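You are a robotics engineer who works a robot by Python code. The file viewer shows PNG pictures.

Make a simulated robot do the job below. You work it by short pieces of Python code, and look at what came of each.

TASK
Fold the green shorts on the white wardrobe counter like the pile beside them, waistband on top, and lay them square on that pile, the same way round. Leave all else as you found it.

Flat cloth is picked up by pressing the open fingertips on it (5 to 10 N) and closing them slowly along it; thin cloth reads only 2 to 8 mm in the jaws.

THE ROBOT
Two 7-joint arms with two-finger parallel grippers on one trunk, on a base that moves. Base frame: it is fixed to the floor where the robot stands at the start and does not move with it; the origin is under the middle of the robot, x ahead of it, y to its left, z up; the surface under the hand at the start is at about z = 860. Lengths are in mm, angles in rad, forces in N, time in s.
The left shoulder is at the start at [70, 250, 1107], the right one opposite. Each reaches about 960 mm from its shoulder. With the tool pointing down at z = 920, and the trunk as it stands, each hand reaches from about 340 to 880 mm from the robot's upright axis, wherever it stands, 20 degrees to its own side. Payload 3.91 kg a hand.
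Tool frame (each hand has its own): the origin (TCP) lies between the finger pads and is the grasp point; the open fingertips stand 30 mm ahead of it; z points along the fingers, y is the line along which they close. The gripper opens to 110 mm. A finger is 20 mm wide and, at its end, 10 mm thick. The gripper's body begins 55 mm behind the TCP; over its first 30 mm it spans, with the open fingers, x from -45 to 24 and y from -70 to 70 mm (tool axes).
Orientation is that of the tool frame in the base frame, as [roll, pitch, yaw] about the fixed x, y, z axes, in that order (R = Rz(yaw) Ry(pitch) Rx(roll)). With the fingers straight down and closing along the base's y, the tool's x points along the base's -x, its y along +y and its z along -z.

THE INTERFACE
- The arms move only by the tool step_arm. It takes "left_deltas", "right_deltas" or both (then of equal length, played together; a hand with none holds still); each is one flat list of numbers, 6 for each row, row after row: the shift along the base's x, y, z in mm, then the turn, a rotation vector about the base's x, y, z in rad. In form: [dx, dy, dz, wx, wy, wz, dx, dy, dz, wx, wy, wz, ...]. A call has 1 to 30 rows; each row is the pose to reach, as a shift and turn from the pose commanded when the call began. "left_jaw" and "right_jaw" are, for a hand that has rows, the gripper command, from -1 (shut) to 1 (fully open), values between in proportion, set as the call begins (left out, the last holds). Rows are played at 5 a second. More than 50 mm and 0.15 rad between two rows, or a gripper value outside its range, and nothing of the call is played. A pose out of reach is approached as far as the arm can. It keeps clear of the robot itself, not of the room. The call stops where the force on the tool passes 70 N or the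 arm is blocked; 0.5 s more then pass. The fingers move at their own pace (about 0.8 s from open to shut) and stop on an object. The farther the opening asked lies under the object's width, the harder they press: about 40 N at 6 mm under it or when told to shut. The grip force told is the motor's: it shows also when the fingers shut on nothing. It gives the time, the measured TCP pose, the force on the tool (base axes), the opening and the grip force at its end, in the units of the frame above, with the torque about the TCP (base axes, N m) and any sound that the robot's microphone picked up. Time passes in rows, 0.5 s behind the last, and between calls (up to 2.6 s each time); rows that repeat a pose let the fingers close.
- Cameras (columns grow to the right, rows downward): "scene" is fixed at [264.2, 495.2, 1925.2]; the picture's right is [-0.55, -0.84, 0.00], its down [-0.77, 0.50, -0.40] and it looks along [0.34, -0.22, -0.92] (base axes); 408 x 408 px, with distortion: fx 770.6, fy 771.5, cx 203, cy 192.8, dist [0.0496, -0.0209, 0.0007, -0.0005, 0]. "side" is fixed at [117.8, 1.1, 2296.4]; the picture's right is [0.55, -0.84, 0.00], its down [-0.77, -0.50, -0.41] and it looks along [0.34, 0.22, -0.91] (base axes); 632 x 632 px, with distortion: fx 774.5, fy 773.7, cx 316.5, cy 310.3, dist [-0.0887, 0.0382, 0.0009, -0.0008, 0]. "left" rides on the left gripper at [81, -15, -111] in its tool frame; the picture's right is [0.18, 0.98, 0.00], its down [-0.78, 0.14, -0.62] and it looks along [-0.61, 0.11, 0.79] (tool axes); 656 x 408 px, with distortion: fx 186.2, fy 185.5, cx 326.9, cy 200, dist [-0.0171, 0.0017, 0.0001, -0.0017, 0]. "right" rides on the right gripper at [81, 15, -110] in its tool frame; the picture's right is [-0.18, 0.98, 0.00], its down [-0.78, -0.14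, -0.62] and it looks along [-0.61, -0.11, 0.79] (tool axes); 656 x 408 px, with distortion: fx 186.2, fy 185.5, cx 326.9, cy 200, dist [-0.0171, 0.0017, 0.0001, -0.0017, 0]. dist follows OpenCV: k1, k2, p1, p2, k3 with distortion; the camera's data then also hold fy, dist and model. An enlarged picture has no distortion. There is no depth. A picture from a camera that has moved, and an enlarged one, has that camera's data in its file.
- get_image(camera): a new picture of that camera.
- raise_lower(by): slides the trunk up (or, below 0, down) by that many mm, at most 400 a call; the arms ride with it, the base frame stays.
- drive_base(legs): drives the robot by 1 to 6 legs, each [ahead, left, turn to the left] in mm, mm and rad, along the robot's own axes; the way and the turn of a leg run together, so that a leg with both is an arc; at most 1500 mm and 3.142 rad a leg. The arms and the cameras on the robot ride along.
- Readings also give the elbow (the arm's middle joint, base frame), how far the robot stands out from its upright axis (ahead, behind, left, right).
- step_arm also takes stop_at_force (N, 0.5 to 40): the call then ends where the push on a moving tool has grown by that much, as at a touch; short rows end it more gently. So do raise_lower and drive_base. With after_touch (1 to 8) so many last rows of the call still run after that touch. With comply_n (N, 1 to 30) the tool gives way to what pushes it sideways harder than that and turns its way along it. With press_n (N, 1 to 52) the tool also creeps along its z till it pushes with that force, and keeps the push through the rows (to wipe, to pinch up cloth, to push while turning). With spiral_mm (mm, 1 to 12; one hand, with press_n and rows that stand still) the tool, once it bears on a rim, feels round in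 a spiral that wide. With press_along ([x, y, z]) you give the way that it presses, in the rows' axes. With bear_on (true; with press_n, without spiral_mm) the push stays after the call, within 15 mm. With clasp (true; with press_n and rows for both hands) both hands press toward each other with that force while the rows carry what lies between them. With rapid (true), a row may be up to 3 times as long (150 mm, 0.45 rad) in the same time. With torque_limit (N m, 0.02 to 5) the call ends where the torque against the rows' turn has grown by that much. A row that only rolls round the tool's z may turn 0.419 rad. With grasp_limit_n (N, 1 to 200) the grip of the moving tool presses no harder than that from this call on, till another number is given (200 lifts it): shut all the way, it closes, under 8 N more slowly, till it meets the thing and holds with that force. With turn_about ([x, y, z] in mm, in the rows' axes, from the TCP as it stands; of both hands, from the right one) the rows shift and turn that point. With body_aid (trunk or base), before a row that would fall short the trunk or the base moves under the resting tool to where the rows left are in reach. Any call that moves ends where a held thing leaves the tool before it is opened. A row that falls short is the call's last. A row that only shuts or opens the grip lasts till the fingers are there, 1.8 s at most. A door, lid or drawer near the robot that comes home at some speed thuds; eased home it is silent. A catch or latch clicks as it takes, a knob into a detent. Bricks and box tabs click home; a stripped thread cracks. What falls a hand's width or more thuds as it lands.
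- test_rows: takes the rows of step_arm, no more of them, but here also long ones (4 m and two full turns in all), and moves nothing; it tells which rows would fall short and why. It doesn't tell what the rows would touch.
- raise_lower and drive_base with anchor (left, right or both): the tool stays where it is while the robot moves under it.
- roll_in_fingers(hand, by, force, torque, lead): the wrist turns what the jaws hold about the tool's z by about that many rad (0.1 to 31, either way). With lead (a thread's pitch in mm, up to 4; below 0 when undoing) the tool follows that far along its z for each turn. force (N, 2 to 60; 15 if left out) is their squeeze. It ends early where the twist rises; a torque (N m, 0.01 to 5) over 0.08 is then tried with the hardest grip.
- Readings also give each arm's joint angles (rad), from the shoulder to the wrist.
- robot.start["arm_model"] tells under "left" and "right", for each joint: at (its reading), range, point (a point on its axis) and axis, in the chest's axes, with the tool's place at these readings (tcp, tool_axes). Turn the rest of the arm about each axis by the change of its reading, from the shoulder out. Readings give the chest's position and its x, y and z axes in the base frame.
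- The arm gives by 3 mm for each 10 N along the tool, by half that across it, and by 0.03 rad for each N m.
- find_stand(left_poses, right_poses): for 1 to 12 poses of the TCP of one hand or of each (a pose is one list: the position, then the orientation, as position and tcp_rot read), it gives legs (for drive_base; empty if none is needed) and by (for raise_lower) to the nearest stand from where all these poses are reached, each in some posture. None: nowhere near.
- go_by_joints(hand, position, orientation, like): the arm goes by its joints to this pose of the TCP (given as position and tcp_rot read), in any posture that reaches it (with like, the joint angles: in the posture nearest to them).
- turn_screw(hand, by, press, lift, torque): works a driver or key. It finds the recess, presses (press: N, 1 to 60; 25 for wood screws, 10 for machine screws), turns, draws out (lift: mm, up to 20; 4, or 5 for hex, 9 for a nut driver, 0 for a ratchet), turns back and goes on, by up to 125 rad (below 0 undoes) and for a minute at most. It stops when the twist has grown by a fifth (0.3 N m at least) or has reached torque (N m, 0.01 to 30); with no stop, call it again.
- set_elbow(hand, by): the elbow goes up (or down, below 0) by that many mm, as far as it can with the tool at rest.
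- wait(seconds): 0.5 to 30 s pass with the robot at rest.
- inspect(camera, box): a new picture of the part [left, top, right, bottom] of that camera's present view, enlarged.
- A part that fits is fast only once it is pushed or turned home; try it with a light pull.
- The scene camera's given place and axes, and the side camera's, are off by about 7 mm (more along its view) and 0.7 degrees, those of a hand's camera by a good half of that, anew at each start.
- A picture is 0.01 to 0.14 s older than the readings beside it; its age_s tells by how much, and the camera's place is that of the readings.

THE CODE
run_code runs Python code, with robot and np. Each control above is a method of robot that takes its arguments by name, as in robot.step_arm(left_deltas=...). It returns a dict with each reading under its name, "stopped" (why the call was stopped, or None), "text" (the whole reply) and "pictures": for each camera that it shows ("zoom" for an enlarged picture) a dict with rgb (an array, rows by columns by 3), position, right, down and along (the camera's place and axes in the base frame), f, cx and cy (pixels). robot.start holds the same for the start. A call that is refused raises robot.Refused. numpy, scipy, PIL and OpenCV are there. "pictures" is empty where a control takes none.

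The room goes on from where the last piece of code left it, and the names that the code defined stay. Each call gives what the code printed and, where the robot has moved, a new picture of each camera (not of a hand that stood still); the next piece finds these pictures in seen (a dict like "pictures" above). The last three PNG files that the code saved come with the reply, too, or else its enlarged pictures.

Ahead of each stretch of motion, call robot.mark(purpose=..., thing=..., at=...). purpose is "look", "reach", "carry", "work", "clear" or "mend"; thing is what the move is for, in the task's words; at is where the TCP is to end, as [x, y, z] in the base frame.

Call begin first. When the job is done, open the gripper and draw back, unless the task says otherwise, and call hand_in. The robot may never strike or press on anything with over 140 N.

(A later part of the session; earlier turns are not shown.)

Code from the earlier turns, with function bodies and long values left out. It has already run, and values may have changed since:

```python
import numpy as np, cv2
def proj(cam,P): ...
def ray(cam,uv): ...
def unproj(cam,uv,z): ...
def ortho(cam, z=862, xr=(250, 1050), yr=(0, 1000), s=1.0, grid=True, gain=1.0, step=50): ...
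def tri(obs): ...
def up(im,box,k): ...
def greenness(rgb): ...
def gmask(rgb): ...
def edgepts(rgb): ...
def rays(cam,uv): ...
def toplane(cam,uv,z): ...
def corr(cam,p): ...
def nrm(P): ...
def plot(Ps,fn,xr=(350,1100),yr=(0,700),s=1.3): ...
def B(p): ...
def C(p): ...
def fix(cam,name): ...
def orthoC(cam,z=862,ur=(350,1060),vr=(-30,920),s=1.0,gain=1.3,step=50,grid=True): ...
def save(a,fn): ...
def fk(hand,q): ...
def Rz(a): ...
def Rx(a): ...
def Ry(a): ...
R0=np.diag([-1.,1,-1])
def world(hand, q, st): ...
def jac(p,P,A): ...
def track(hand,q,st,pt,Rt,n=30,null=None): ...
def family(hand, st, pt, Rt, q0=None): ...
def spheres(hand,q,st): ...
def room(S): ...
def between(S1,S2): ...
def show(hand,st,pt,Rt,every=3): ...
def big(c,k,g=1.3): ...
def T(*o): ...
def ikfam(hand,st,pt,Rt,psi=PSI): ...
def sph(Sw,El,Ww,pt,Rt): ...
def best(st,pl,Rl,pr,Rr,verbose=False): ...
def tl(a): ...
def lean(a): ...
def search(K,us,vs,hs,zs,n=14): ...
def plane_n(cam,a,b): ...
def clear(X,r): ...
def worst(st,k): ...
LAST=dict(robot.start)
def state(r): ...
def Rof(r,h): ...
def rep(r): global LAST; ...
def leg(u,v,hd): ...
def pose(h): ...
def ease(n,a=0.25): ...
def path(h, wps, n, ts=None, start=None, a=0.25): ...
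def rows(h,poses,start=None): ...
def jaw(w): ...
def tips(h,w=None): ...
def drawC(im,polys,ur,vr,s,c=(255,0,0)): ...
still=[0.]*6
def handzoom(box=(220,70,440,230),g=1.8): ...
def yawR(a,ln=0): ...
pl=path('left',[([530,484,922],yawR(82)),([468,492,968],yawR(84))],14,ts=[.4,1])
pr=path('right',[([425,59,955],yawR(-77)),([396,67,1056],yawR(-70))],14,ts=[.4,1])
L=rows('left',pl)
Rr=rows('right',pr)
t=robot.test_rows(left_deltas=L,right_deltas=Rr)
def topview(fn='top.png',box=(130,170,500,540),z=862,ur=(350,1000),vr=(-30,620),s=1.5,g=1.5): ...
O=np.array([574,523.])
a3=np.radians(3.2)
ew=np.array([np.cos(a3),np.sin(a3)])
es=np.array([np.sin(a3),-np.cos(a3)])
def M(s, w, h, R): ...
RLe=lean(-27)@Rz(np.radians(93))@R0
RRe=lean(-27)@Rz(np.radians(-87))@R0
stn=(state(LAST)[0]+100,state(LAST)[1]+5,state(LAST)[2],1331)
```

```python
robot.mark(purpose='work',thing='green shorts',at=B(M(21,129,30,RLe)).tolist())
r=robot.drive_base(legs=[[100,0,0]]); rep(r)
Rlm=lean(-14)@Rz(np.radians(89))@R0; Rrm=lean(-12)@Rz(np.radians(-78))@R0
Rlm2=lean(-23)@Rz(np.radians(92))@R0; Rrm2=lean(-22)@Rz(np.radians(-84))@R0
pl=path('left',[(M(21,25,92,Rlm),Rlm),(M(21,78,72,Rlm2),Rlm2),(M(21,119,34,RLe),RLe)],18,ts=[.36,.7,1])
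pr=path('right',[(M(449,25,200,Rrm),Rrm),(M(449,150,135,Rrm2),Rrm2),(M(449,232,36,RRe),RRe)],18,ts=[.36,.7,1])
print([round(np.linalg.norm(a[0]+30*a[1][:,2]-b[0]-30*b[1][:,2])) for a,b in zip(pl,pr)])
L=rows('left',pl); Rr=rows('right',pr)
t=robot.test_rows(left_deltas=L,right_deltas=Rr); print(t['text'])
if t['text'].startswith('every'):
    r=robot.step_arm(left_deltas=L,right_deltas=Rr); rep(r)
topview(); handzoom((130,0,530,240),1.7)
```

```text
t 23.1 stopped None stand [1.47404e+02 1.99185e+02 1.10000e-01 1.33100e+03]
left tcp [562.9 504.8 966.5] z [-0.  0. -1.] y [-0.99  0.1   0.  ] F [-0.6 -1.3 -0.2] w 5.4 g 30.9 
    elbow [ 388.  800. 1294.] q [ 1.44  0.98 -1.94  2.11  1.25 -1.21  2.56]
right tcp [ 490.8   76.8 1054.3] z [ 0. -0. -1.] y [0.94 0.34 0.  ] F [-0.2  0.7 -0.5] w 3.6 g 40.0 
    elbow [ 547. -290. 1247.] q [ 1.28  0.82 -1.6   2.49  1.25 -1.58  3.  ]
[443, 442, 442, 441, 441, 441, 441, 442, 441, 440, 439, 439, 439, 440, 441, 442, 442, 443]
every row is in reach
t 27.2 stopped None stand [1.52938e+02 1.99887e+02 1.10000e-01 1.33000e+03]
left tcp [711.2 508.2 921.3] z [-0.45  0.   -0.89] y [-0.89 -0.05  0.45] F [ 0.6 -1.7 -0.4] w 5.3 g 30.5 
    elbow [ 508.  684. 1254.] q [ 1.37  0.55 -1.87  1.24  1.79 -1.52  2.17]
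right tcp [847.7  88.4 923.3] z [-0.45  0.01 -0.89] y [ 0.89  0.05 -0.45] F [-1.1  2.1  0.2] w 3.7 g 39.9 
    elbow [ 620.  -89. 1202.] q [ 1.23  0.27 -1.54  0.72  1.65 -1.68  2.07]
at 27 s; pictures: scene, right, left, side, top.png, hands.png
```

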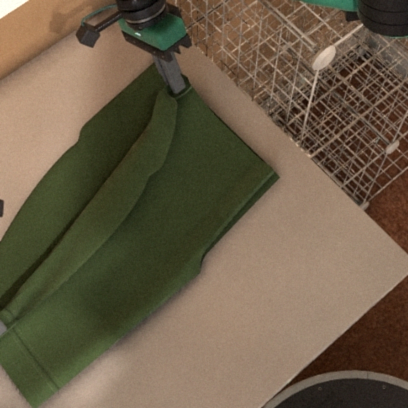

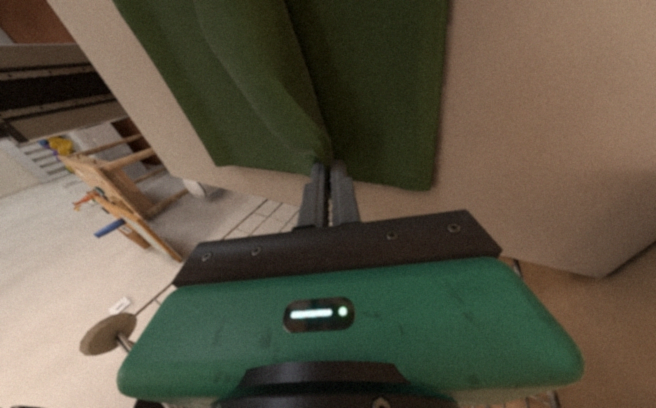

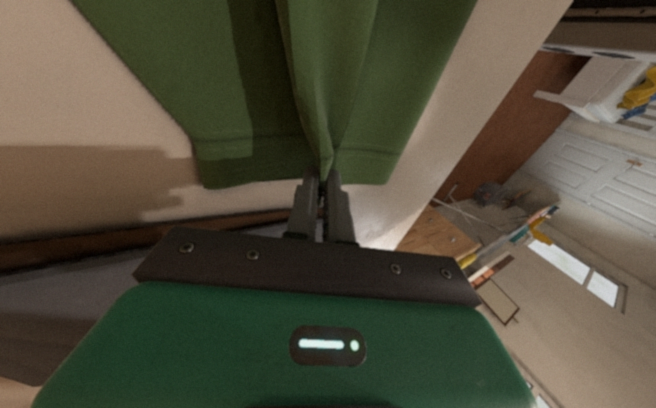

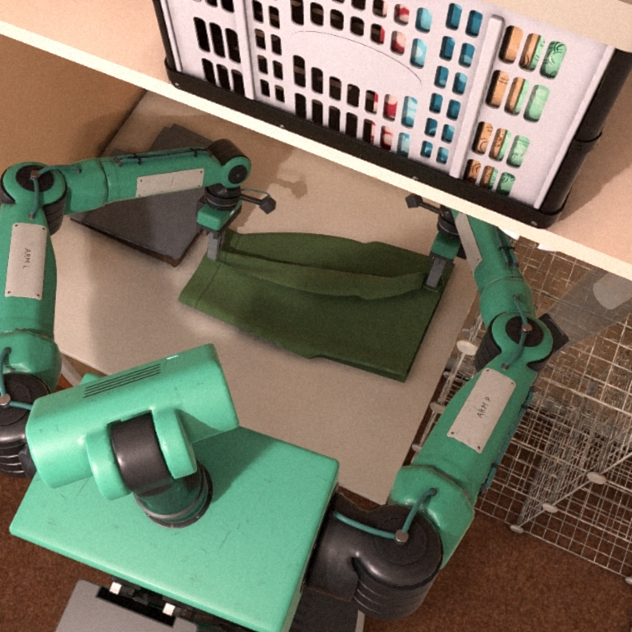

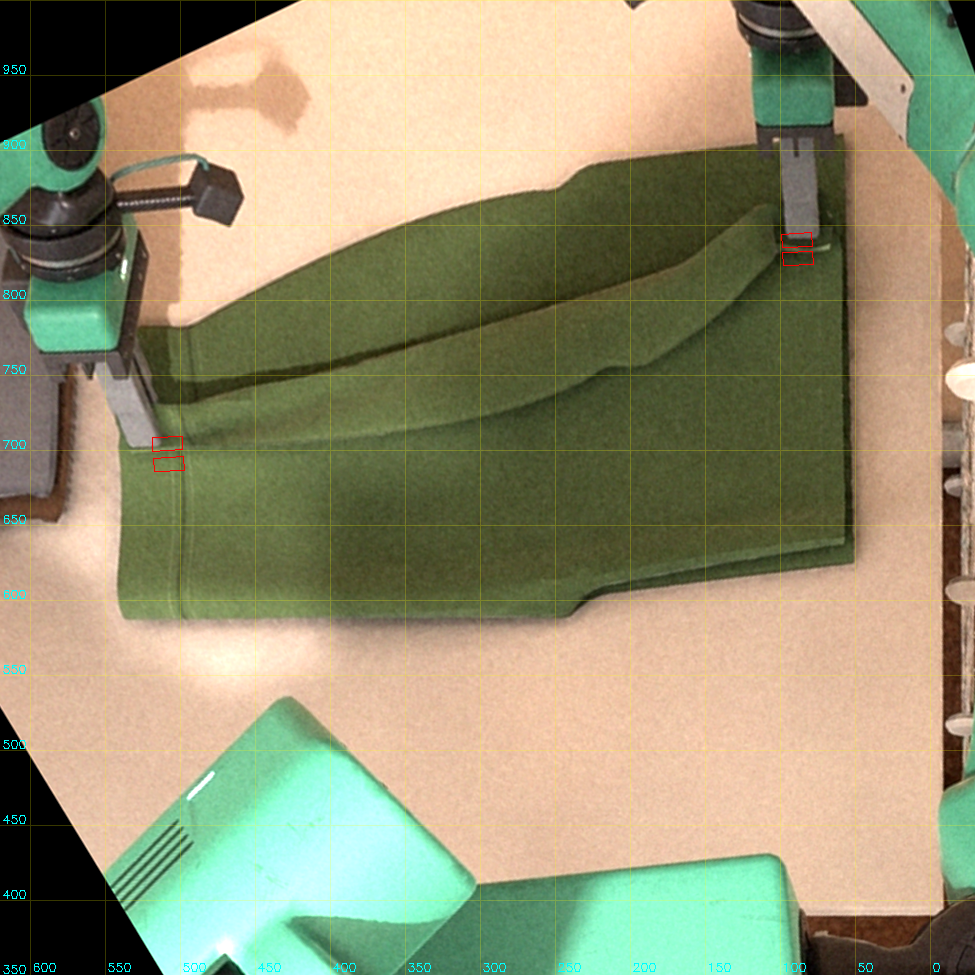

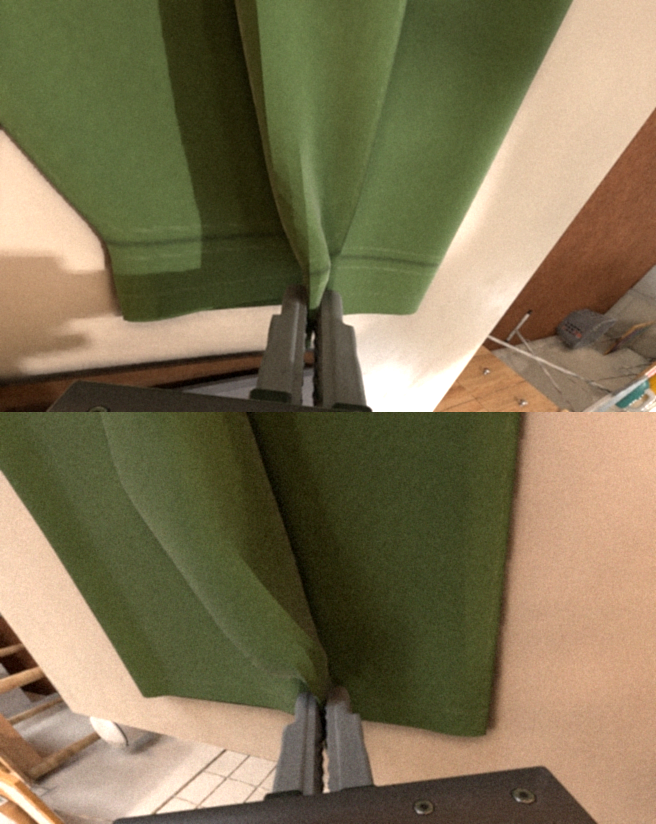

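```python
pl0,Rl0=pose('left'); pr0,Rr0=pose('right')
L=rows('left',path('left',[(pl0+[2,-1,-1],Rl0)],2)); Rr=rows('right',path('right',[(pr0+[-8,0,-1],Rr0)],2))
r=robot.step_arm(left_deltas=L,right_deltas=Rr); rep(r)
pl0,Rl0=pose('left'); pr0,Rr0=pose('right')
Rl1=lean(-13)@Rz(np.radians(90))@R0; Rr1=lean(-13)@Rz(np.radians(-87))@R0
Rl2=lean(-2)@Rz(np.radians(85))@R0; Rr2=lean(0)@Rz(np.radians(-82))@R0
pl=[(pl0+[0,0,1],Rl0)]*4+path('left',[(pl0+[48,0,8],Rl1),(pl0+[85,0,65],Rl2)],8,ts=[.5,1])
pr=[(pr0+[0,0,1],Rr0)]*4+path('right',[(pr0+[48,0,8],Rr1),(pr0+[85,4,65],Rr2)],8,ts=[.5,1])
L=rows('left',pl); Rr=rows('right',pr)
t=robot.test_rows(left_deltas=L,right_deltas=Rr); print(t['text'])
if t['text'].startswith('every'):
    robot.mark(purpose='clear',thing='green shorts',at=B(pl[-1][0]).tolist())
    r=robot.step_arm(left_deltas=L,right_deltas=Rr,left_jaw=jaw(95),right_jaw=jaw(95)); rep(r)
topview(); handzoom((130,0,530,240),1.7)
```

```text
t 28.2 stopped None stand [1.53025e+02 1.99775e+02 1.10000e-01 1.33000e+03]
left tcp [713.  508.1 920. ] z [-0.45  0.   -0.89] y [-0.89 -0.05  0.45] F [ 0.5 -0.8 -0.6] w 5.3 g 30.6 
    elbow [ 509.  682. 1252.] q [ 1.36  0.55 -1.87  1.23  1.79 -1.52  2.17]
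right tcp [840.6  88.5 922.7] z [-0.45  0.   -0.89] y [ 0.89  0.05 -0.45] F [-0.3  1.3  0.3] w 3.6 g 40.1 
    elbow [ 618.  -99. 1201.] q [ 1.23  0.3  -1.53  0.77  1.65 -1.68  2.1 ]
every row is in reach
t 31.7 stopped None stand [1.53050e+02 1.99974e+02 1.10000e-01 1.33150e+03]
left tcp [798.2 508.1 985.1] z [-0.04 -0.   -1.  ] y [-1.    0.09  0.04] F [ 0.1  0.4 -0.1] w 95.4 g 0.0 
    elbow [ 504.  699. 1294.] q [ 1.48  0.59 -1.82  1.32  1.59 -1.28  2.11]
right tcp [924.8  91.4 987.6] z [-0.   -0.01 -1.  ] y [ 0.99  0.14 -0.01] F [-0.1  0.1  0.1] w 94.9 g 0.1 
    elbow [ 627. -125. 1252.] q [ 1.36  0.36 -1.58  0.94  1.46 -1.39  2.13]
at 32 s; pictures: scene, right, left, side, top.png, hands.png
```

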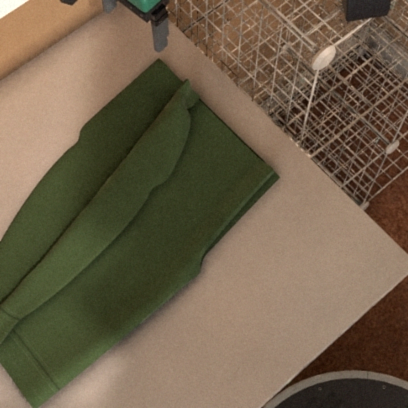

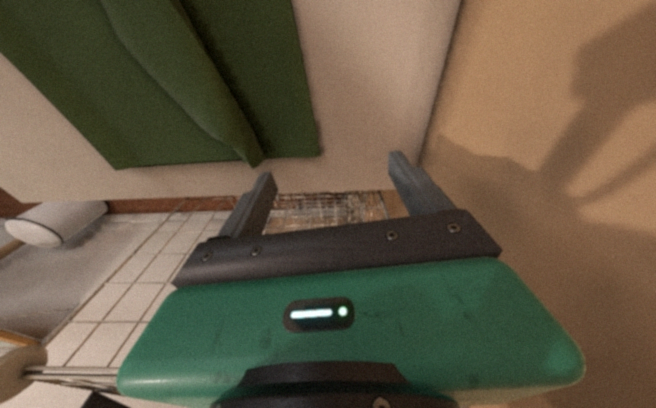

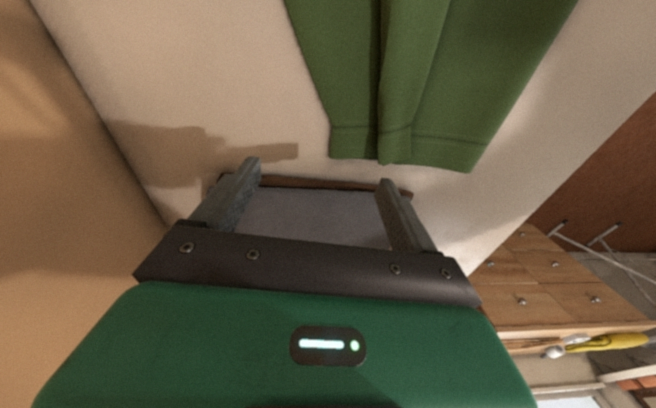

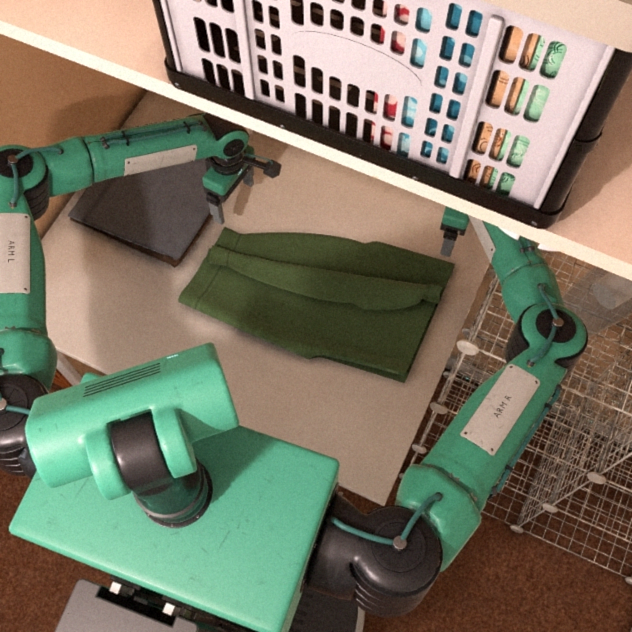

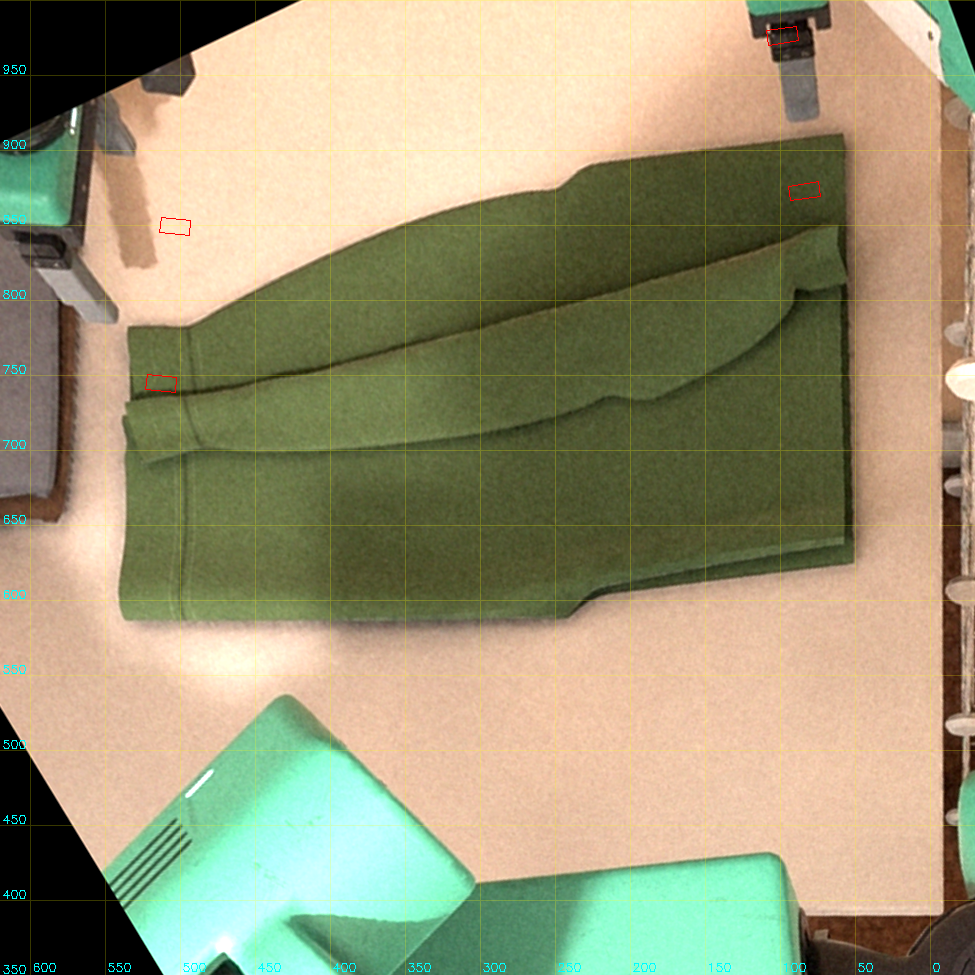

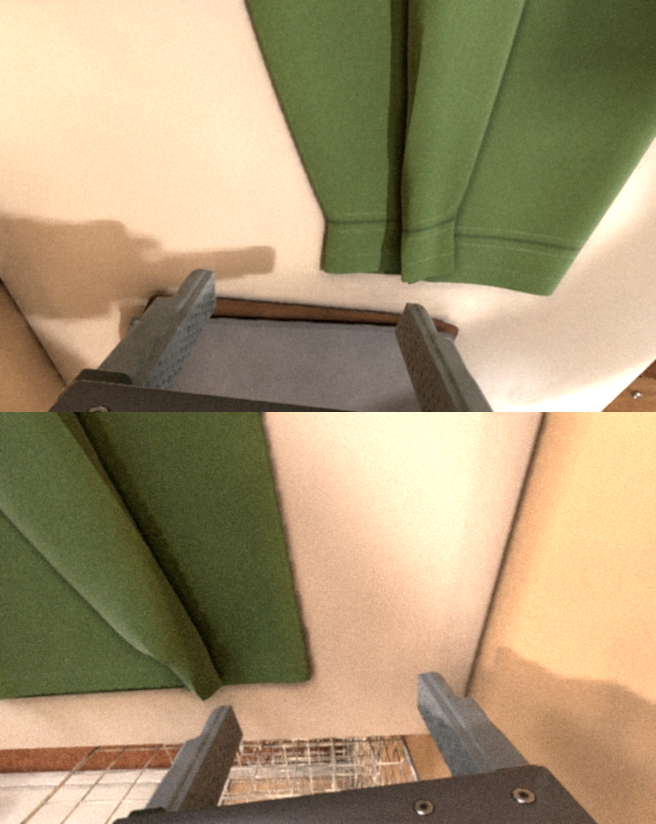

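```python
z1=fix(robot.inspect(camera='scene',box=[90,40,290,240])['pictures']['zoom'],'scene')
z2=fix(robot.inspect(camera='scene',box=[0,170,200,408])['pictures']['zoom'],'scene')
save(np.hstack([big(z1,2,1.9),big(z2,2,1.9)]),'a.png')
z3=fix(robot.inspect(camera='right',box=[130,40,330,180])['pictures']['zoom'],'right')
z4=fix(robot.inspect(camera='left',box=[310,50,490,185])['pictures']['zoom'],'left')
save(np.vstack([big(z3,1.6,2.4),big(z4,1.6,1.9)]),'b.png')
z5=fix(robot.inspect(camera='side',box=[170,150,470,450])['pictures']['zoom'],'side'); save(big(z5,2,2.0),'c.png')
```

```text
at 32 s; pictures: a.png, b.png, c.png
```

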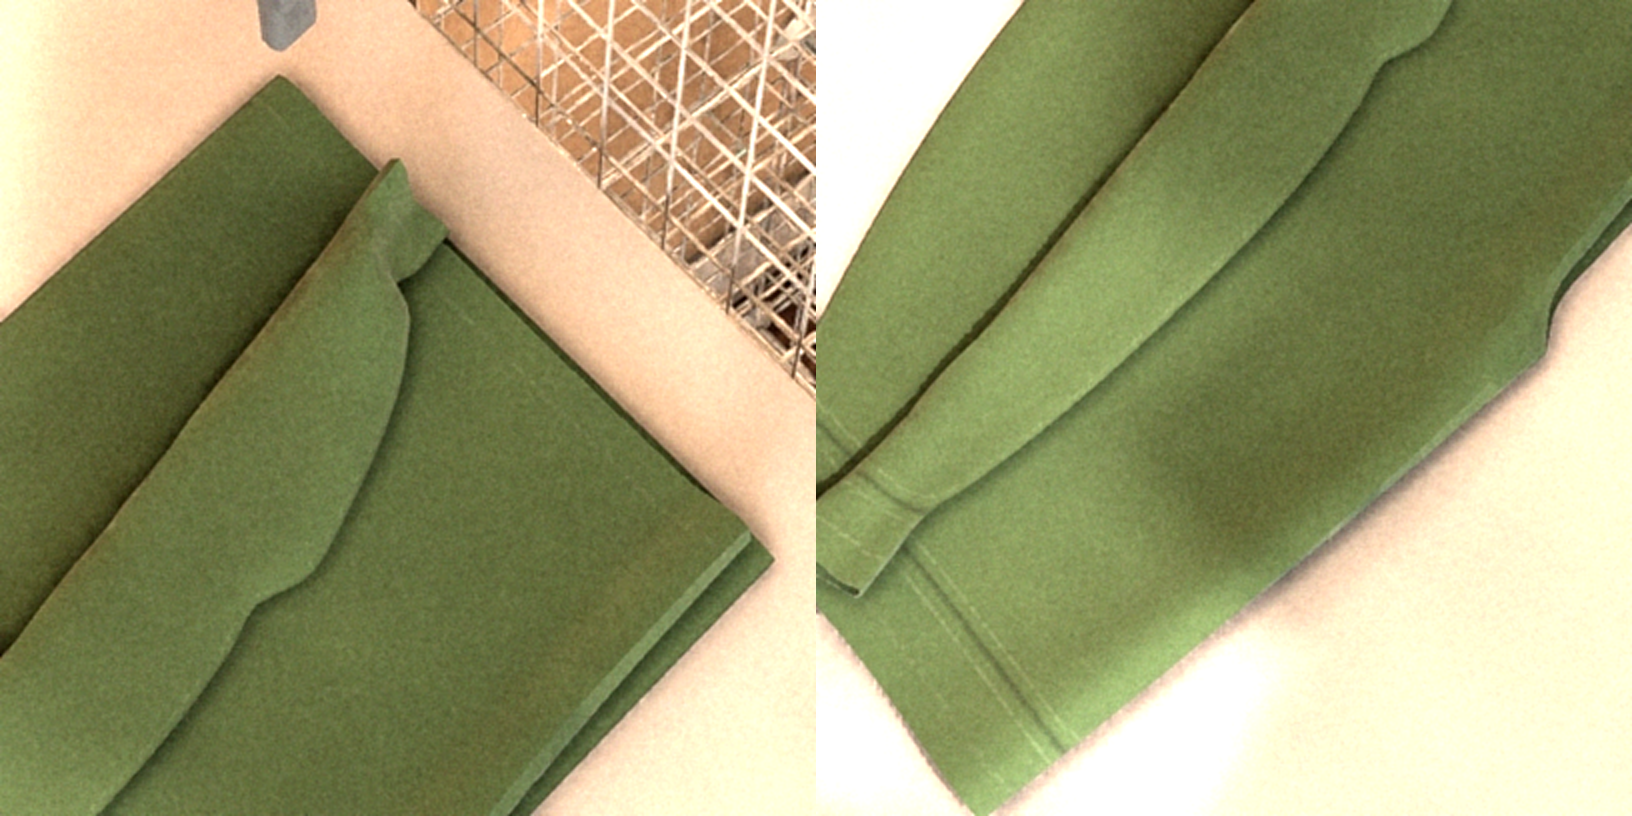

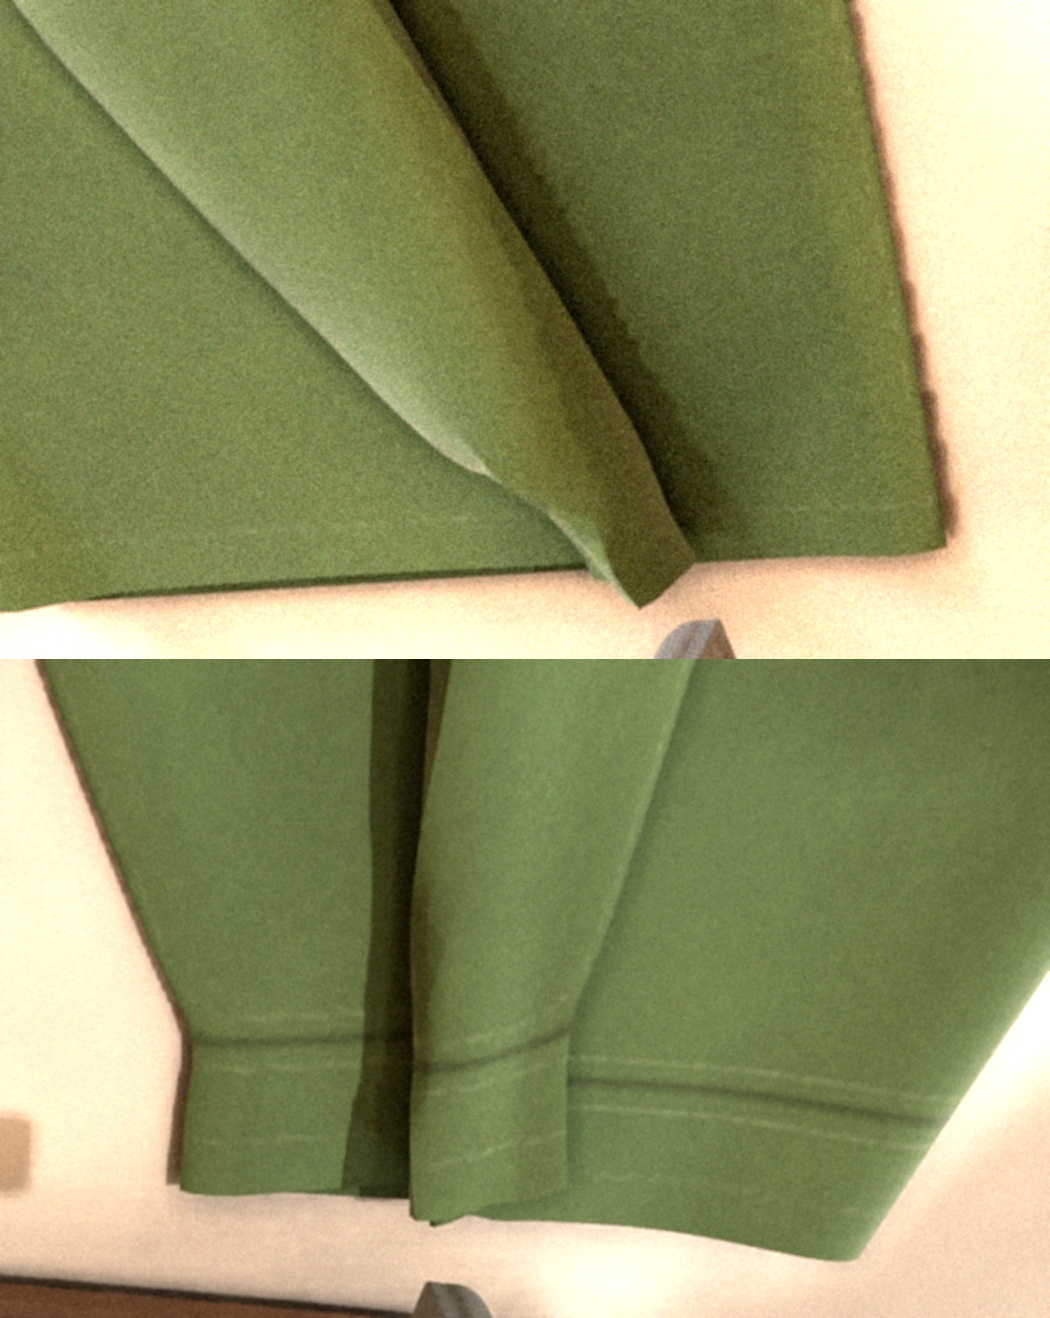

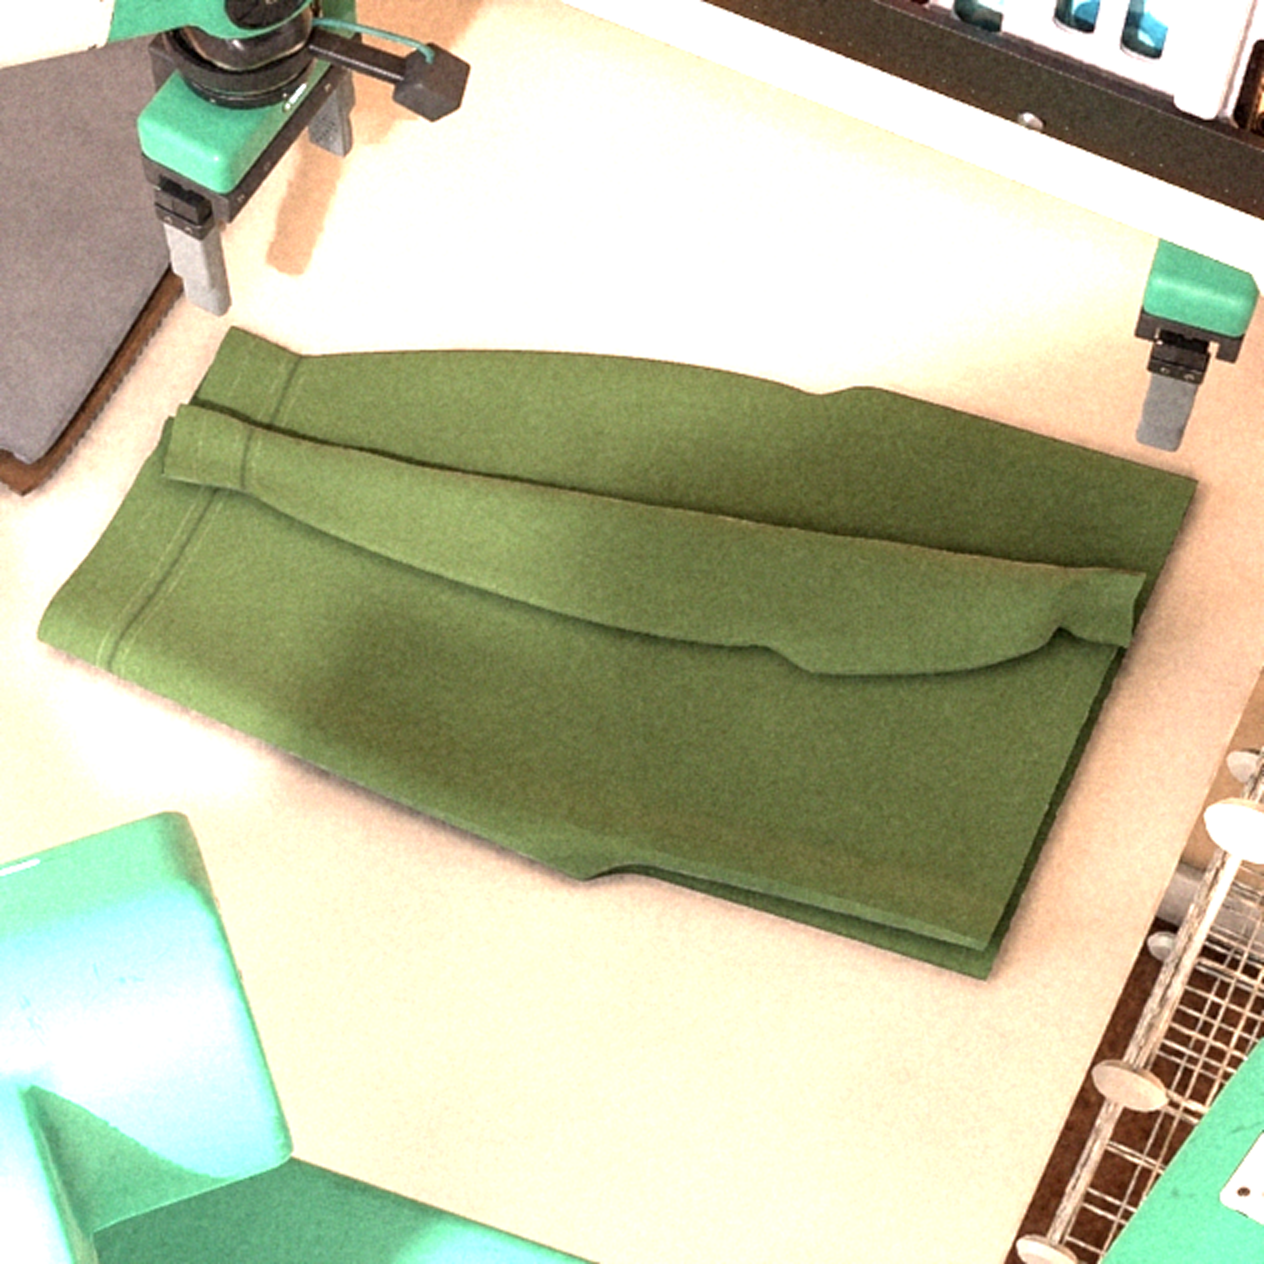

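```python
for n,o in [('notch a',((z5,(815,672),2),(z1,(305,580),2))),('notch b',((z5,(765,647),2),(z1,(255,605),2))),
 ('kink',((z5,(1060,628),2),(z1,(400,285),2))),('hem corner',((z5,(1132,646),2),(z1,(447,236),2))),('roll end',((z5,(1143,573),2),(z1,(398,159),2),(z3,(692,560),1.6))),
 ('bottom far corner',((z5,(1196,481),2),(z1,(280,75),2),(z3,(945,543),1.6))),('top inner hem',((z5,(980,945),2),(z1,(750,537),2))),('bot inner hem',((z5,(987,978),2),(z1,(773,560),2))),
 ('waist flap corner',((z5,(163,476),2),(z2,(42,595),2),(z4,(568,531),1.6))),('waist flap seam',((z5,(242,488),2),(z2,(112,510),2),(z4,(570,368),1.6))),
 ('waist fold',((z5,(40,635),2),(z4,(855,598),1.6))),('far waist',((z5,(232,327),2),(z4,(182,530),1.6))),('seam roll',((z5,(250,424),2),(z2,(45,472),2),(z4,(415,410),1.6))),('crotch',((z5,(585,879),2),(z2,(730,350),2)))]:
    print(n,*T(*o))
```

```text
notch a [737. 188. 852.] [array([-0.6,  1.2]), array([-0.9, -1.5])]
notch b [733. 213. 869.] [array([ 0.1, -0.1]), array([0.2, 0.3])]
kink [800.  88. 875.] [array([-0.3,  0.7]), array([-0.5, -0.8])]
hem corner [813.  54. 858.] [array([-0.7,  1.4]), array([-1. , -1.6])]
roll end [839.  62. 882.] [array([-0.8,  1.9]), array([-6.9,  4.7]), array([ 3. , 15.3])]
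bottom far corner [909.  60. 862.] [array([-1.5,  0.6]), array([-1. ,  1.3]), array([2.6, 5.6])]
top inner hem [633.  59. 878.] [array([-0.3,  0.7]), array([-0.3, -0.7])]
bot inner hem [627.  51. 857.] [array([-0.5,  0.9]), array([-0.5, -1. ])]
waist flap corner [683. 517. 882.] [array([-0.4,  0.3]), array([ 2.1, -1.1]), array([-2.6,  3.5])]
waist flap seam [695. 478. 878.] [array([1.4, 1.2]), array([-0.3, -0.5]), array([-0.6,  4.9])]
waist fold [585. 532. 875.] [array([-0.8, -0.5]), array([ 0.8, -1.9])]
far waist [782. 533. 861.] [array([0.9, 0.7]), array([-0.5,  2.4])]
seam roll [728. 491. 876.] [array([1.9, 2.6]), array([-2.8, -0.9]), array([1.4, 4.1])]
crotch [590. 241. 859.] [array([-0.3,  0.5]), array([-0.2, -0.5])]
at 32 s; pictures: none, as the robot has not moved
```

```python
pl=path('left',[([705,425,962],yawR(30)),([670,396,908],yawR(6))],15,ts=[.68,1])
pr=path('right',[([765,135,965],yawR(-16)),([714,145,908],yawR(10))],15,ts=[.68,1])
L=rows('left',pl); Rr=rows('right',pr)
t=robot.test_rows(left_deltas=L,right_deltas=Rr); print(t['text'])
for i in(3,7,11,14): worst(state(LAST),(*pl[i],*pr[i]))
if t['text'].startswith('every'):
    robot.mark(purpose='mend',thing='green shorts',at=B([670,396,896]).tolist())
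    r=robot.step_arm(left_deltas=L,right_deltas=Rr,left_jaw=1,right_jaw=1); rep(r)
    r=robot.step_arm(left_deltas=still*7,right_deltas=still*7,press_n=2.5); rep(r)
topview(); handzoom((170,60,490,250),1.9)
```

```text
every row is in reach
 | left psi [ 35. 105.] q4 1.44 worst [112. 115. 400. 466.] | right psi [  0. 105.] q4 1.18 worst [735. 115.  -5.  -9.]
 | left psi [ 35. 105.] q4 1.62 worst [108.  90. 373. 443.] | right psi [ 30. 105.] q4 1.48 worst [734.  96.  -6.  -9.]
 | left psi [ 30. 105.] q4 1.71 worst [116.  55. 348. 422.] | right psi [ 25. 105.] q4 1.63 worst [722.  54.  -1.  -4.]
 | left psi [ 20. 105.] q4 1.71 worst [121.  37. 338. 414.] | right psi [ 15. 105.] q4 1.64 worst [715.  29.  -3.  -4.]
t 35.2 stopped None stand [1.51857e+02 1.99320e+02 1.10000e-01 1.33080e+03]
left tcp [669.1 395.6 908. ] z [-0.01  0.   -1.  ] y [-0.11  0.99  0.  ] F [0.1 0.2 0.1] w 110.0 g 0.1 
    elbow [ 509.  687. 1265.] q [ 1.4   0.56 -1.96  1.72  1.34 -1.12  1.25]
right tcp [712.9 145.4 907.6] z [-0. -0. -1.] y [-0.17  0.99 -0.  ] F [-0.2 -0.1 -0.1] w 109.9 g 0.1 
    elbow [ 601. -187. 1224.] q [ 1.28  0.52 -1.78  1.65  1.27 -1.25  1.14]
t 36.9 stopped None stand [1.51982e+02 1.99506e+02 1.10000e-01 1.33080e+03]
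left tcp [670.  396.2 901.8] z [-0.01  0.   -1.  ] y [-0.11  0.99  0.  ] F [ 0.3 -0.   0.2] w 110.0 g 0.2 
    elbow [ 508.  686. 1261.] q [ 1.39  0.55 -1.96  1.71  1.33 -1.12  1.24]
right tcp [713.4 145.1 901.5] z [-0. -0. -1.] y [-0.17  0.99 -0.  ] F [0.  0.  0.1] w 109.9 g 0.0 
    elbow [ 600. -186. 1221.] q [ 1.27  0.52 -1.78  1.64  1.26 -1.24  1.14]
at 37 s; pictures: scene, right, left, side, top.png, hands.png
```

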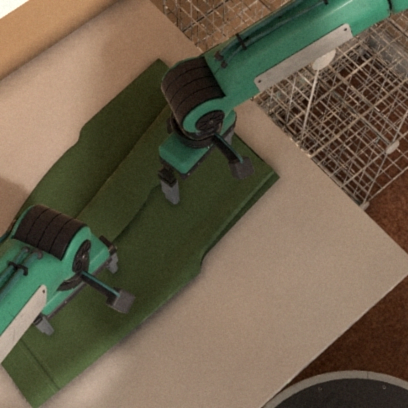

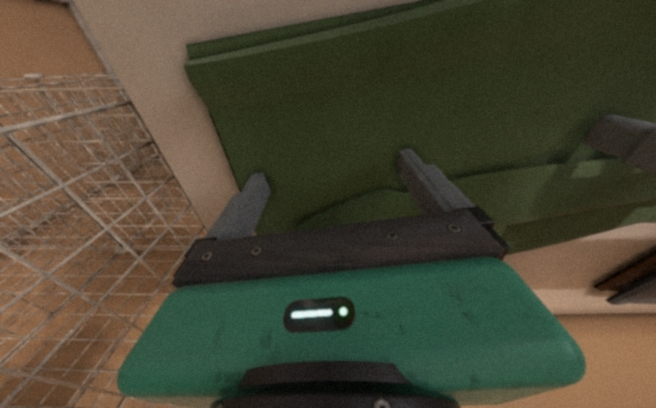

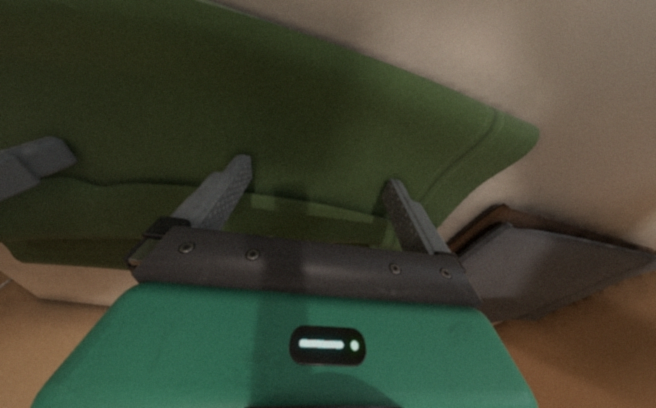

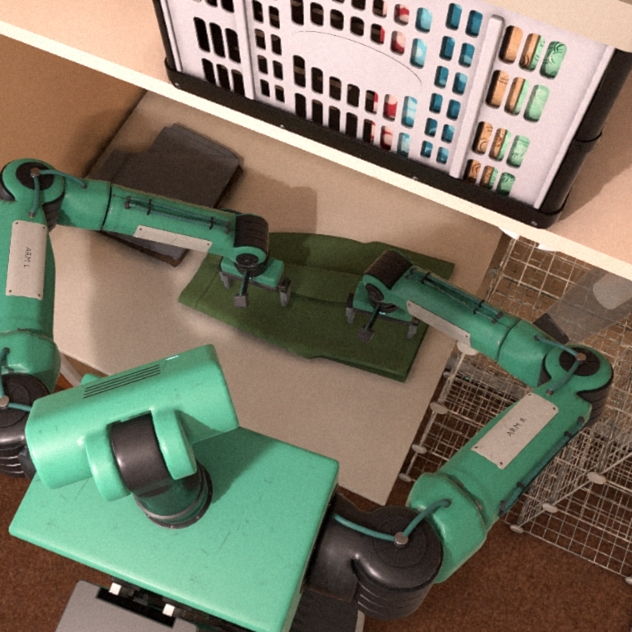

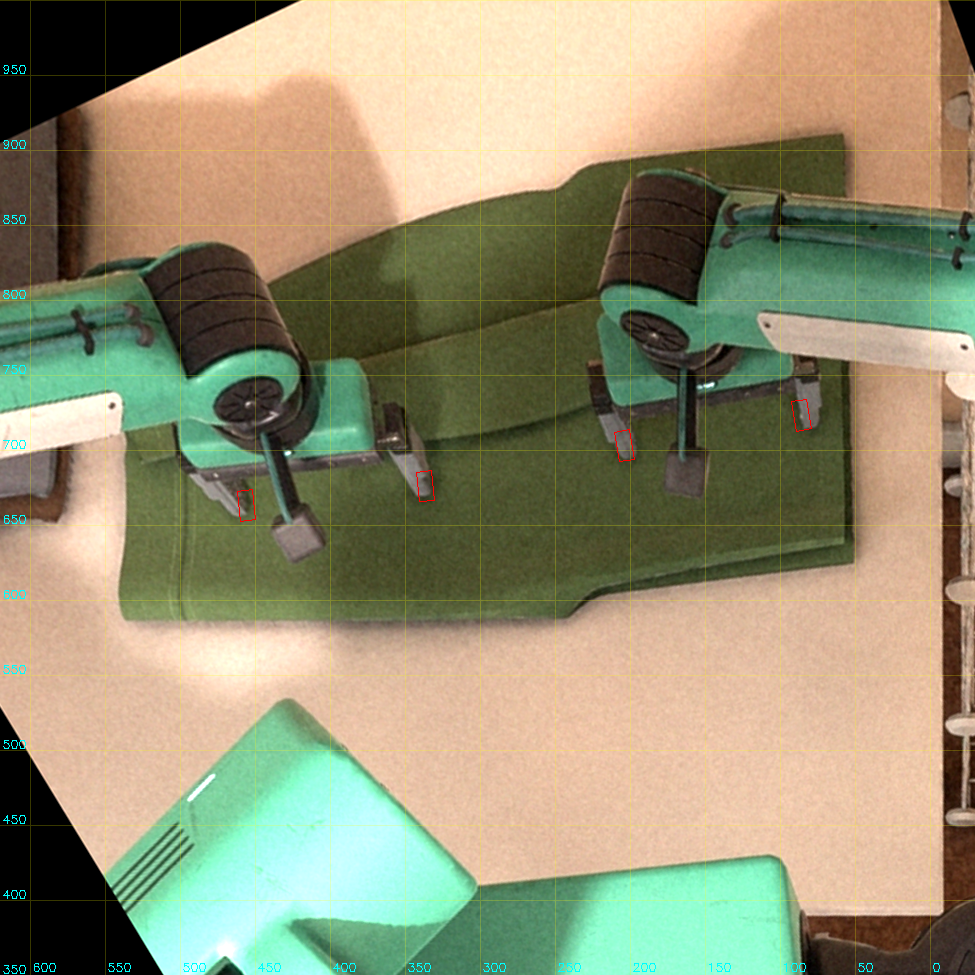

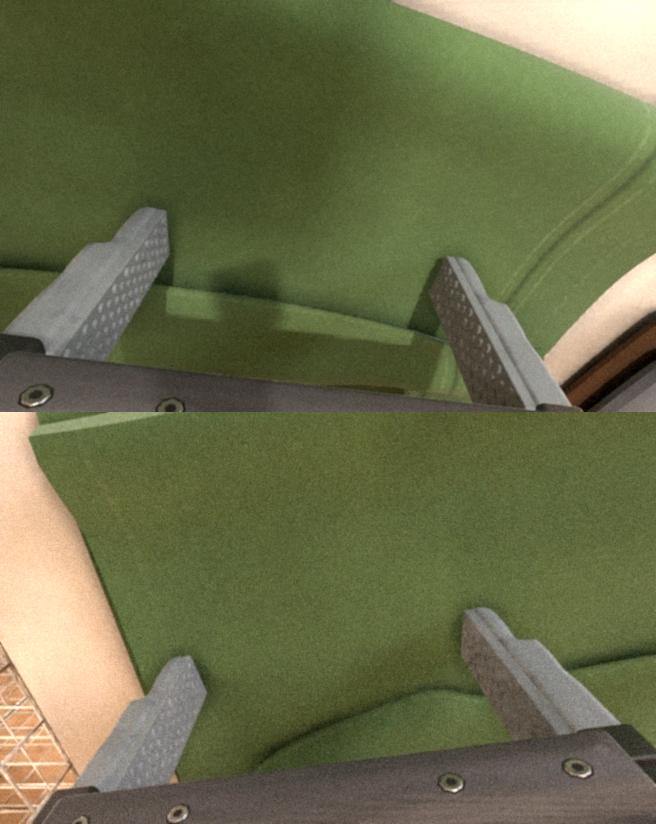

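```python
r=robot.step_arm(left_deltas=still*9,right_deltas=still*9,press_n=3); rep(r)
handzoom((170,60,490,250),1.9)
```

```text
t 39.2 stopped None stand [1.51560e+02 1.99358e+02 1.10000e-01 1.33080e+03]
left tcp [669.5 395.4 893.2] z [-0.01  0.   -1.  ] y [-0.11  0.99  0.  ] F [ 0.2 -0.   1.5] w 110.0 g 0.1 
    elbow [ 508.  684. 1256.] q [ 1.38  0.55 -1.97  1.7   1.32 -1.11  1.24]
right tcp [712.9 144.9 895.1] z [-0. -0. -1.] y [-0.17  0.99 -0.  ] F [ 0.5 -0.2  2.1] w 109.9 g 0.1 
    elbow [ 599. -185. 1217.] q [ 1.26  0.52 -1.78  1.63  1.26 -1.23  1.14]
at 39 s; pictures: scene, right, left, side, hands.png
```

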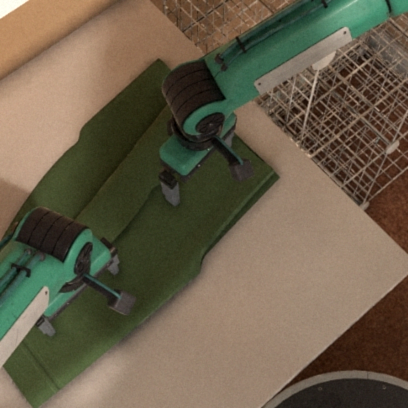

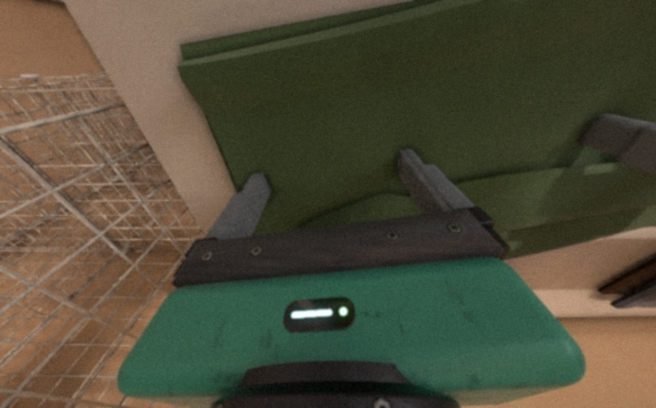

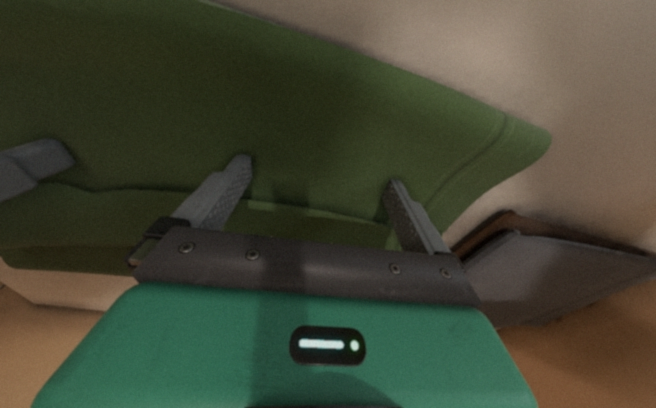

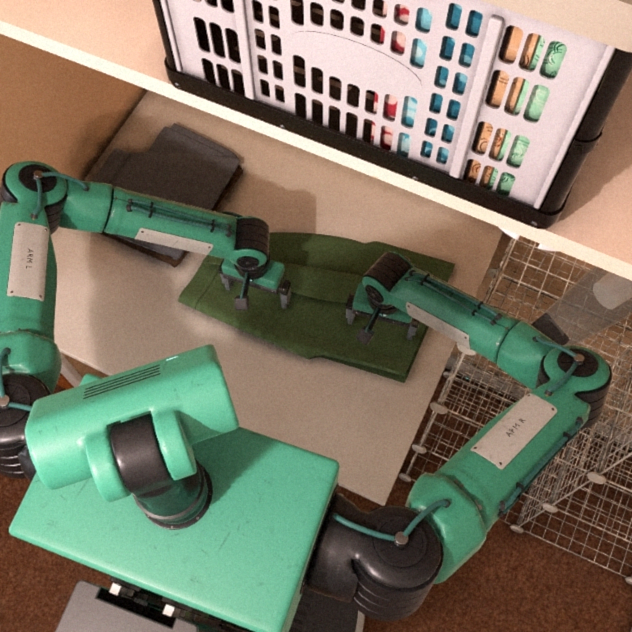

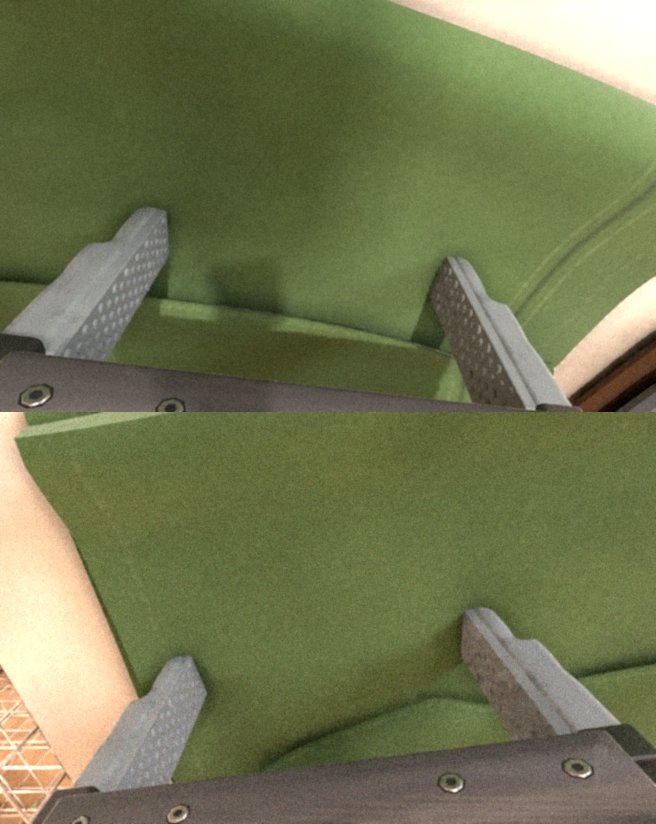

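```python
ZL,ZR_=893.2,895.1
pl=path('left',[([674,396,ZL+3.2],yawR(7)),([700,400,ZL+3.2],yawR(12)),([733,407,ZL+4.5],yawR(20))],10,ts=[.1,.5,1])
pr=path('right',[([718,146,ZR_+3.2],yawR(10)),([758,156,ZR_+3.2],yawR(10)),([803,168,ZR_+4.5],yawR(10))],10,ts=[.1,.5,1])
pl[0]=(np.array([670.5,395.5,ZL+3]),yawR(6)); pr[0]=(np.array([714,145,ZR_+3]),yawR(10)); pl[1][0][2]=ZL+3.2; pr[1][0][2]=ZR_+3.2
robot.mark(purpose='mend',thing='green shorts',at=B([831,431,910]).tolist())
r=robot.step_arm(left_deltas=rows('left',pl),right_deltas=rows('right',pr)); rep(r)
topview(); handzoom((170,60,490,250),1.9)
z1=robot.inspect(camera='scene',box=[0,20,330,350])['pictures']['zoom']; save(big(z1,2,1.9),'a.png')
```

```text
t 41.7 stopped None stand [1.52318e+02 1.99765e+02 1.10000e-01 1.33120e+03]
left tcp [732.8 407.7 896.4] z [ 0.01 -0.   -1.  ] y [-0.35  0.94 -0.01] F [ 0.   0.1 -0.1] w 110.0 g 0.0 
    elbow [ 517.  669. 1249.] q [ 1.36  0.5  -1.9   1.5   1.39 -1.13  1.31]
right tcp [802.9 168.  898.4] z [ 0.  0. -1.] y [-0.18  0.98  0.  ] F [0.  0.1 0.3] w 109.9 g 0.1 
    elbow [ 616. -131. 1217.] q [ 1.27  0.38 -1.73  1.29  1.36 -1.23  0.9 ]
at 42 s; pictures: scene, right, left, side, top.png, hands.png, a.png
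```

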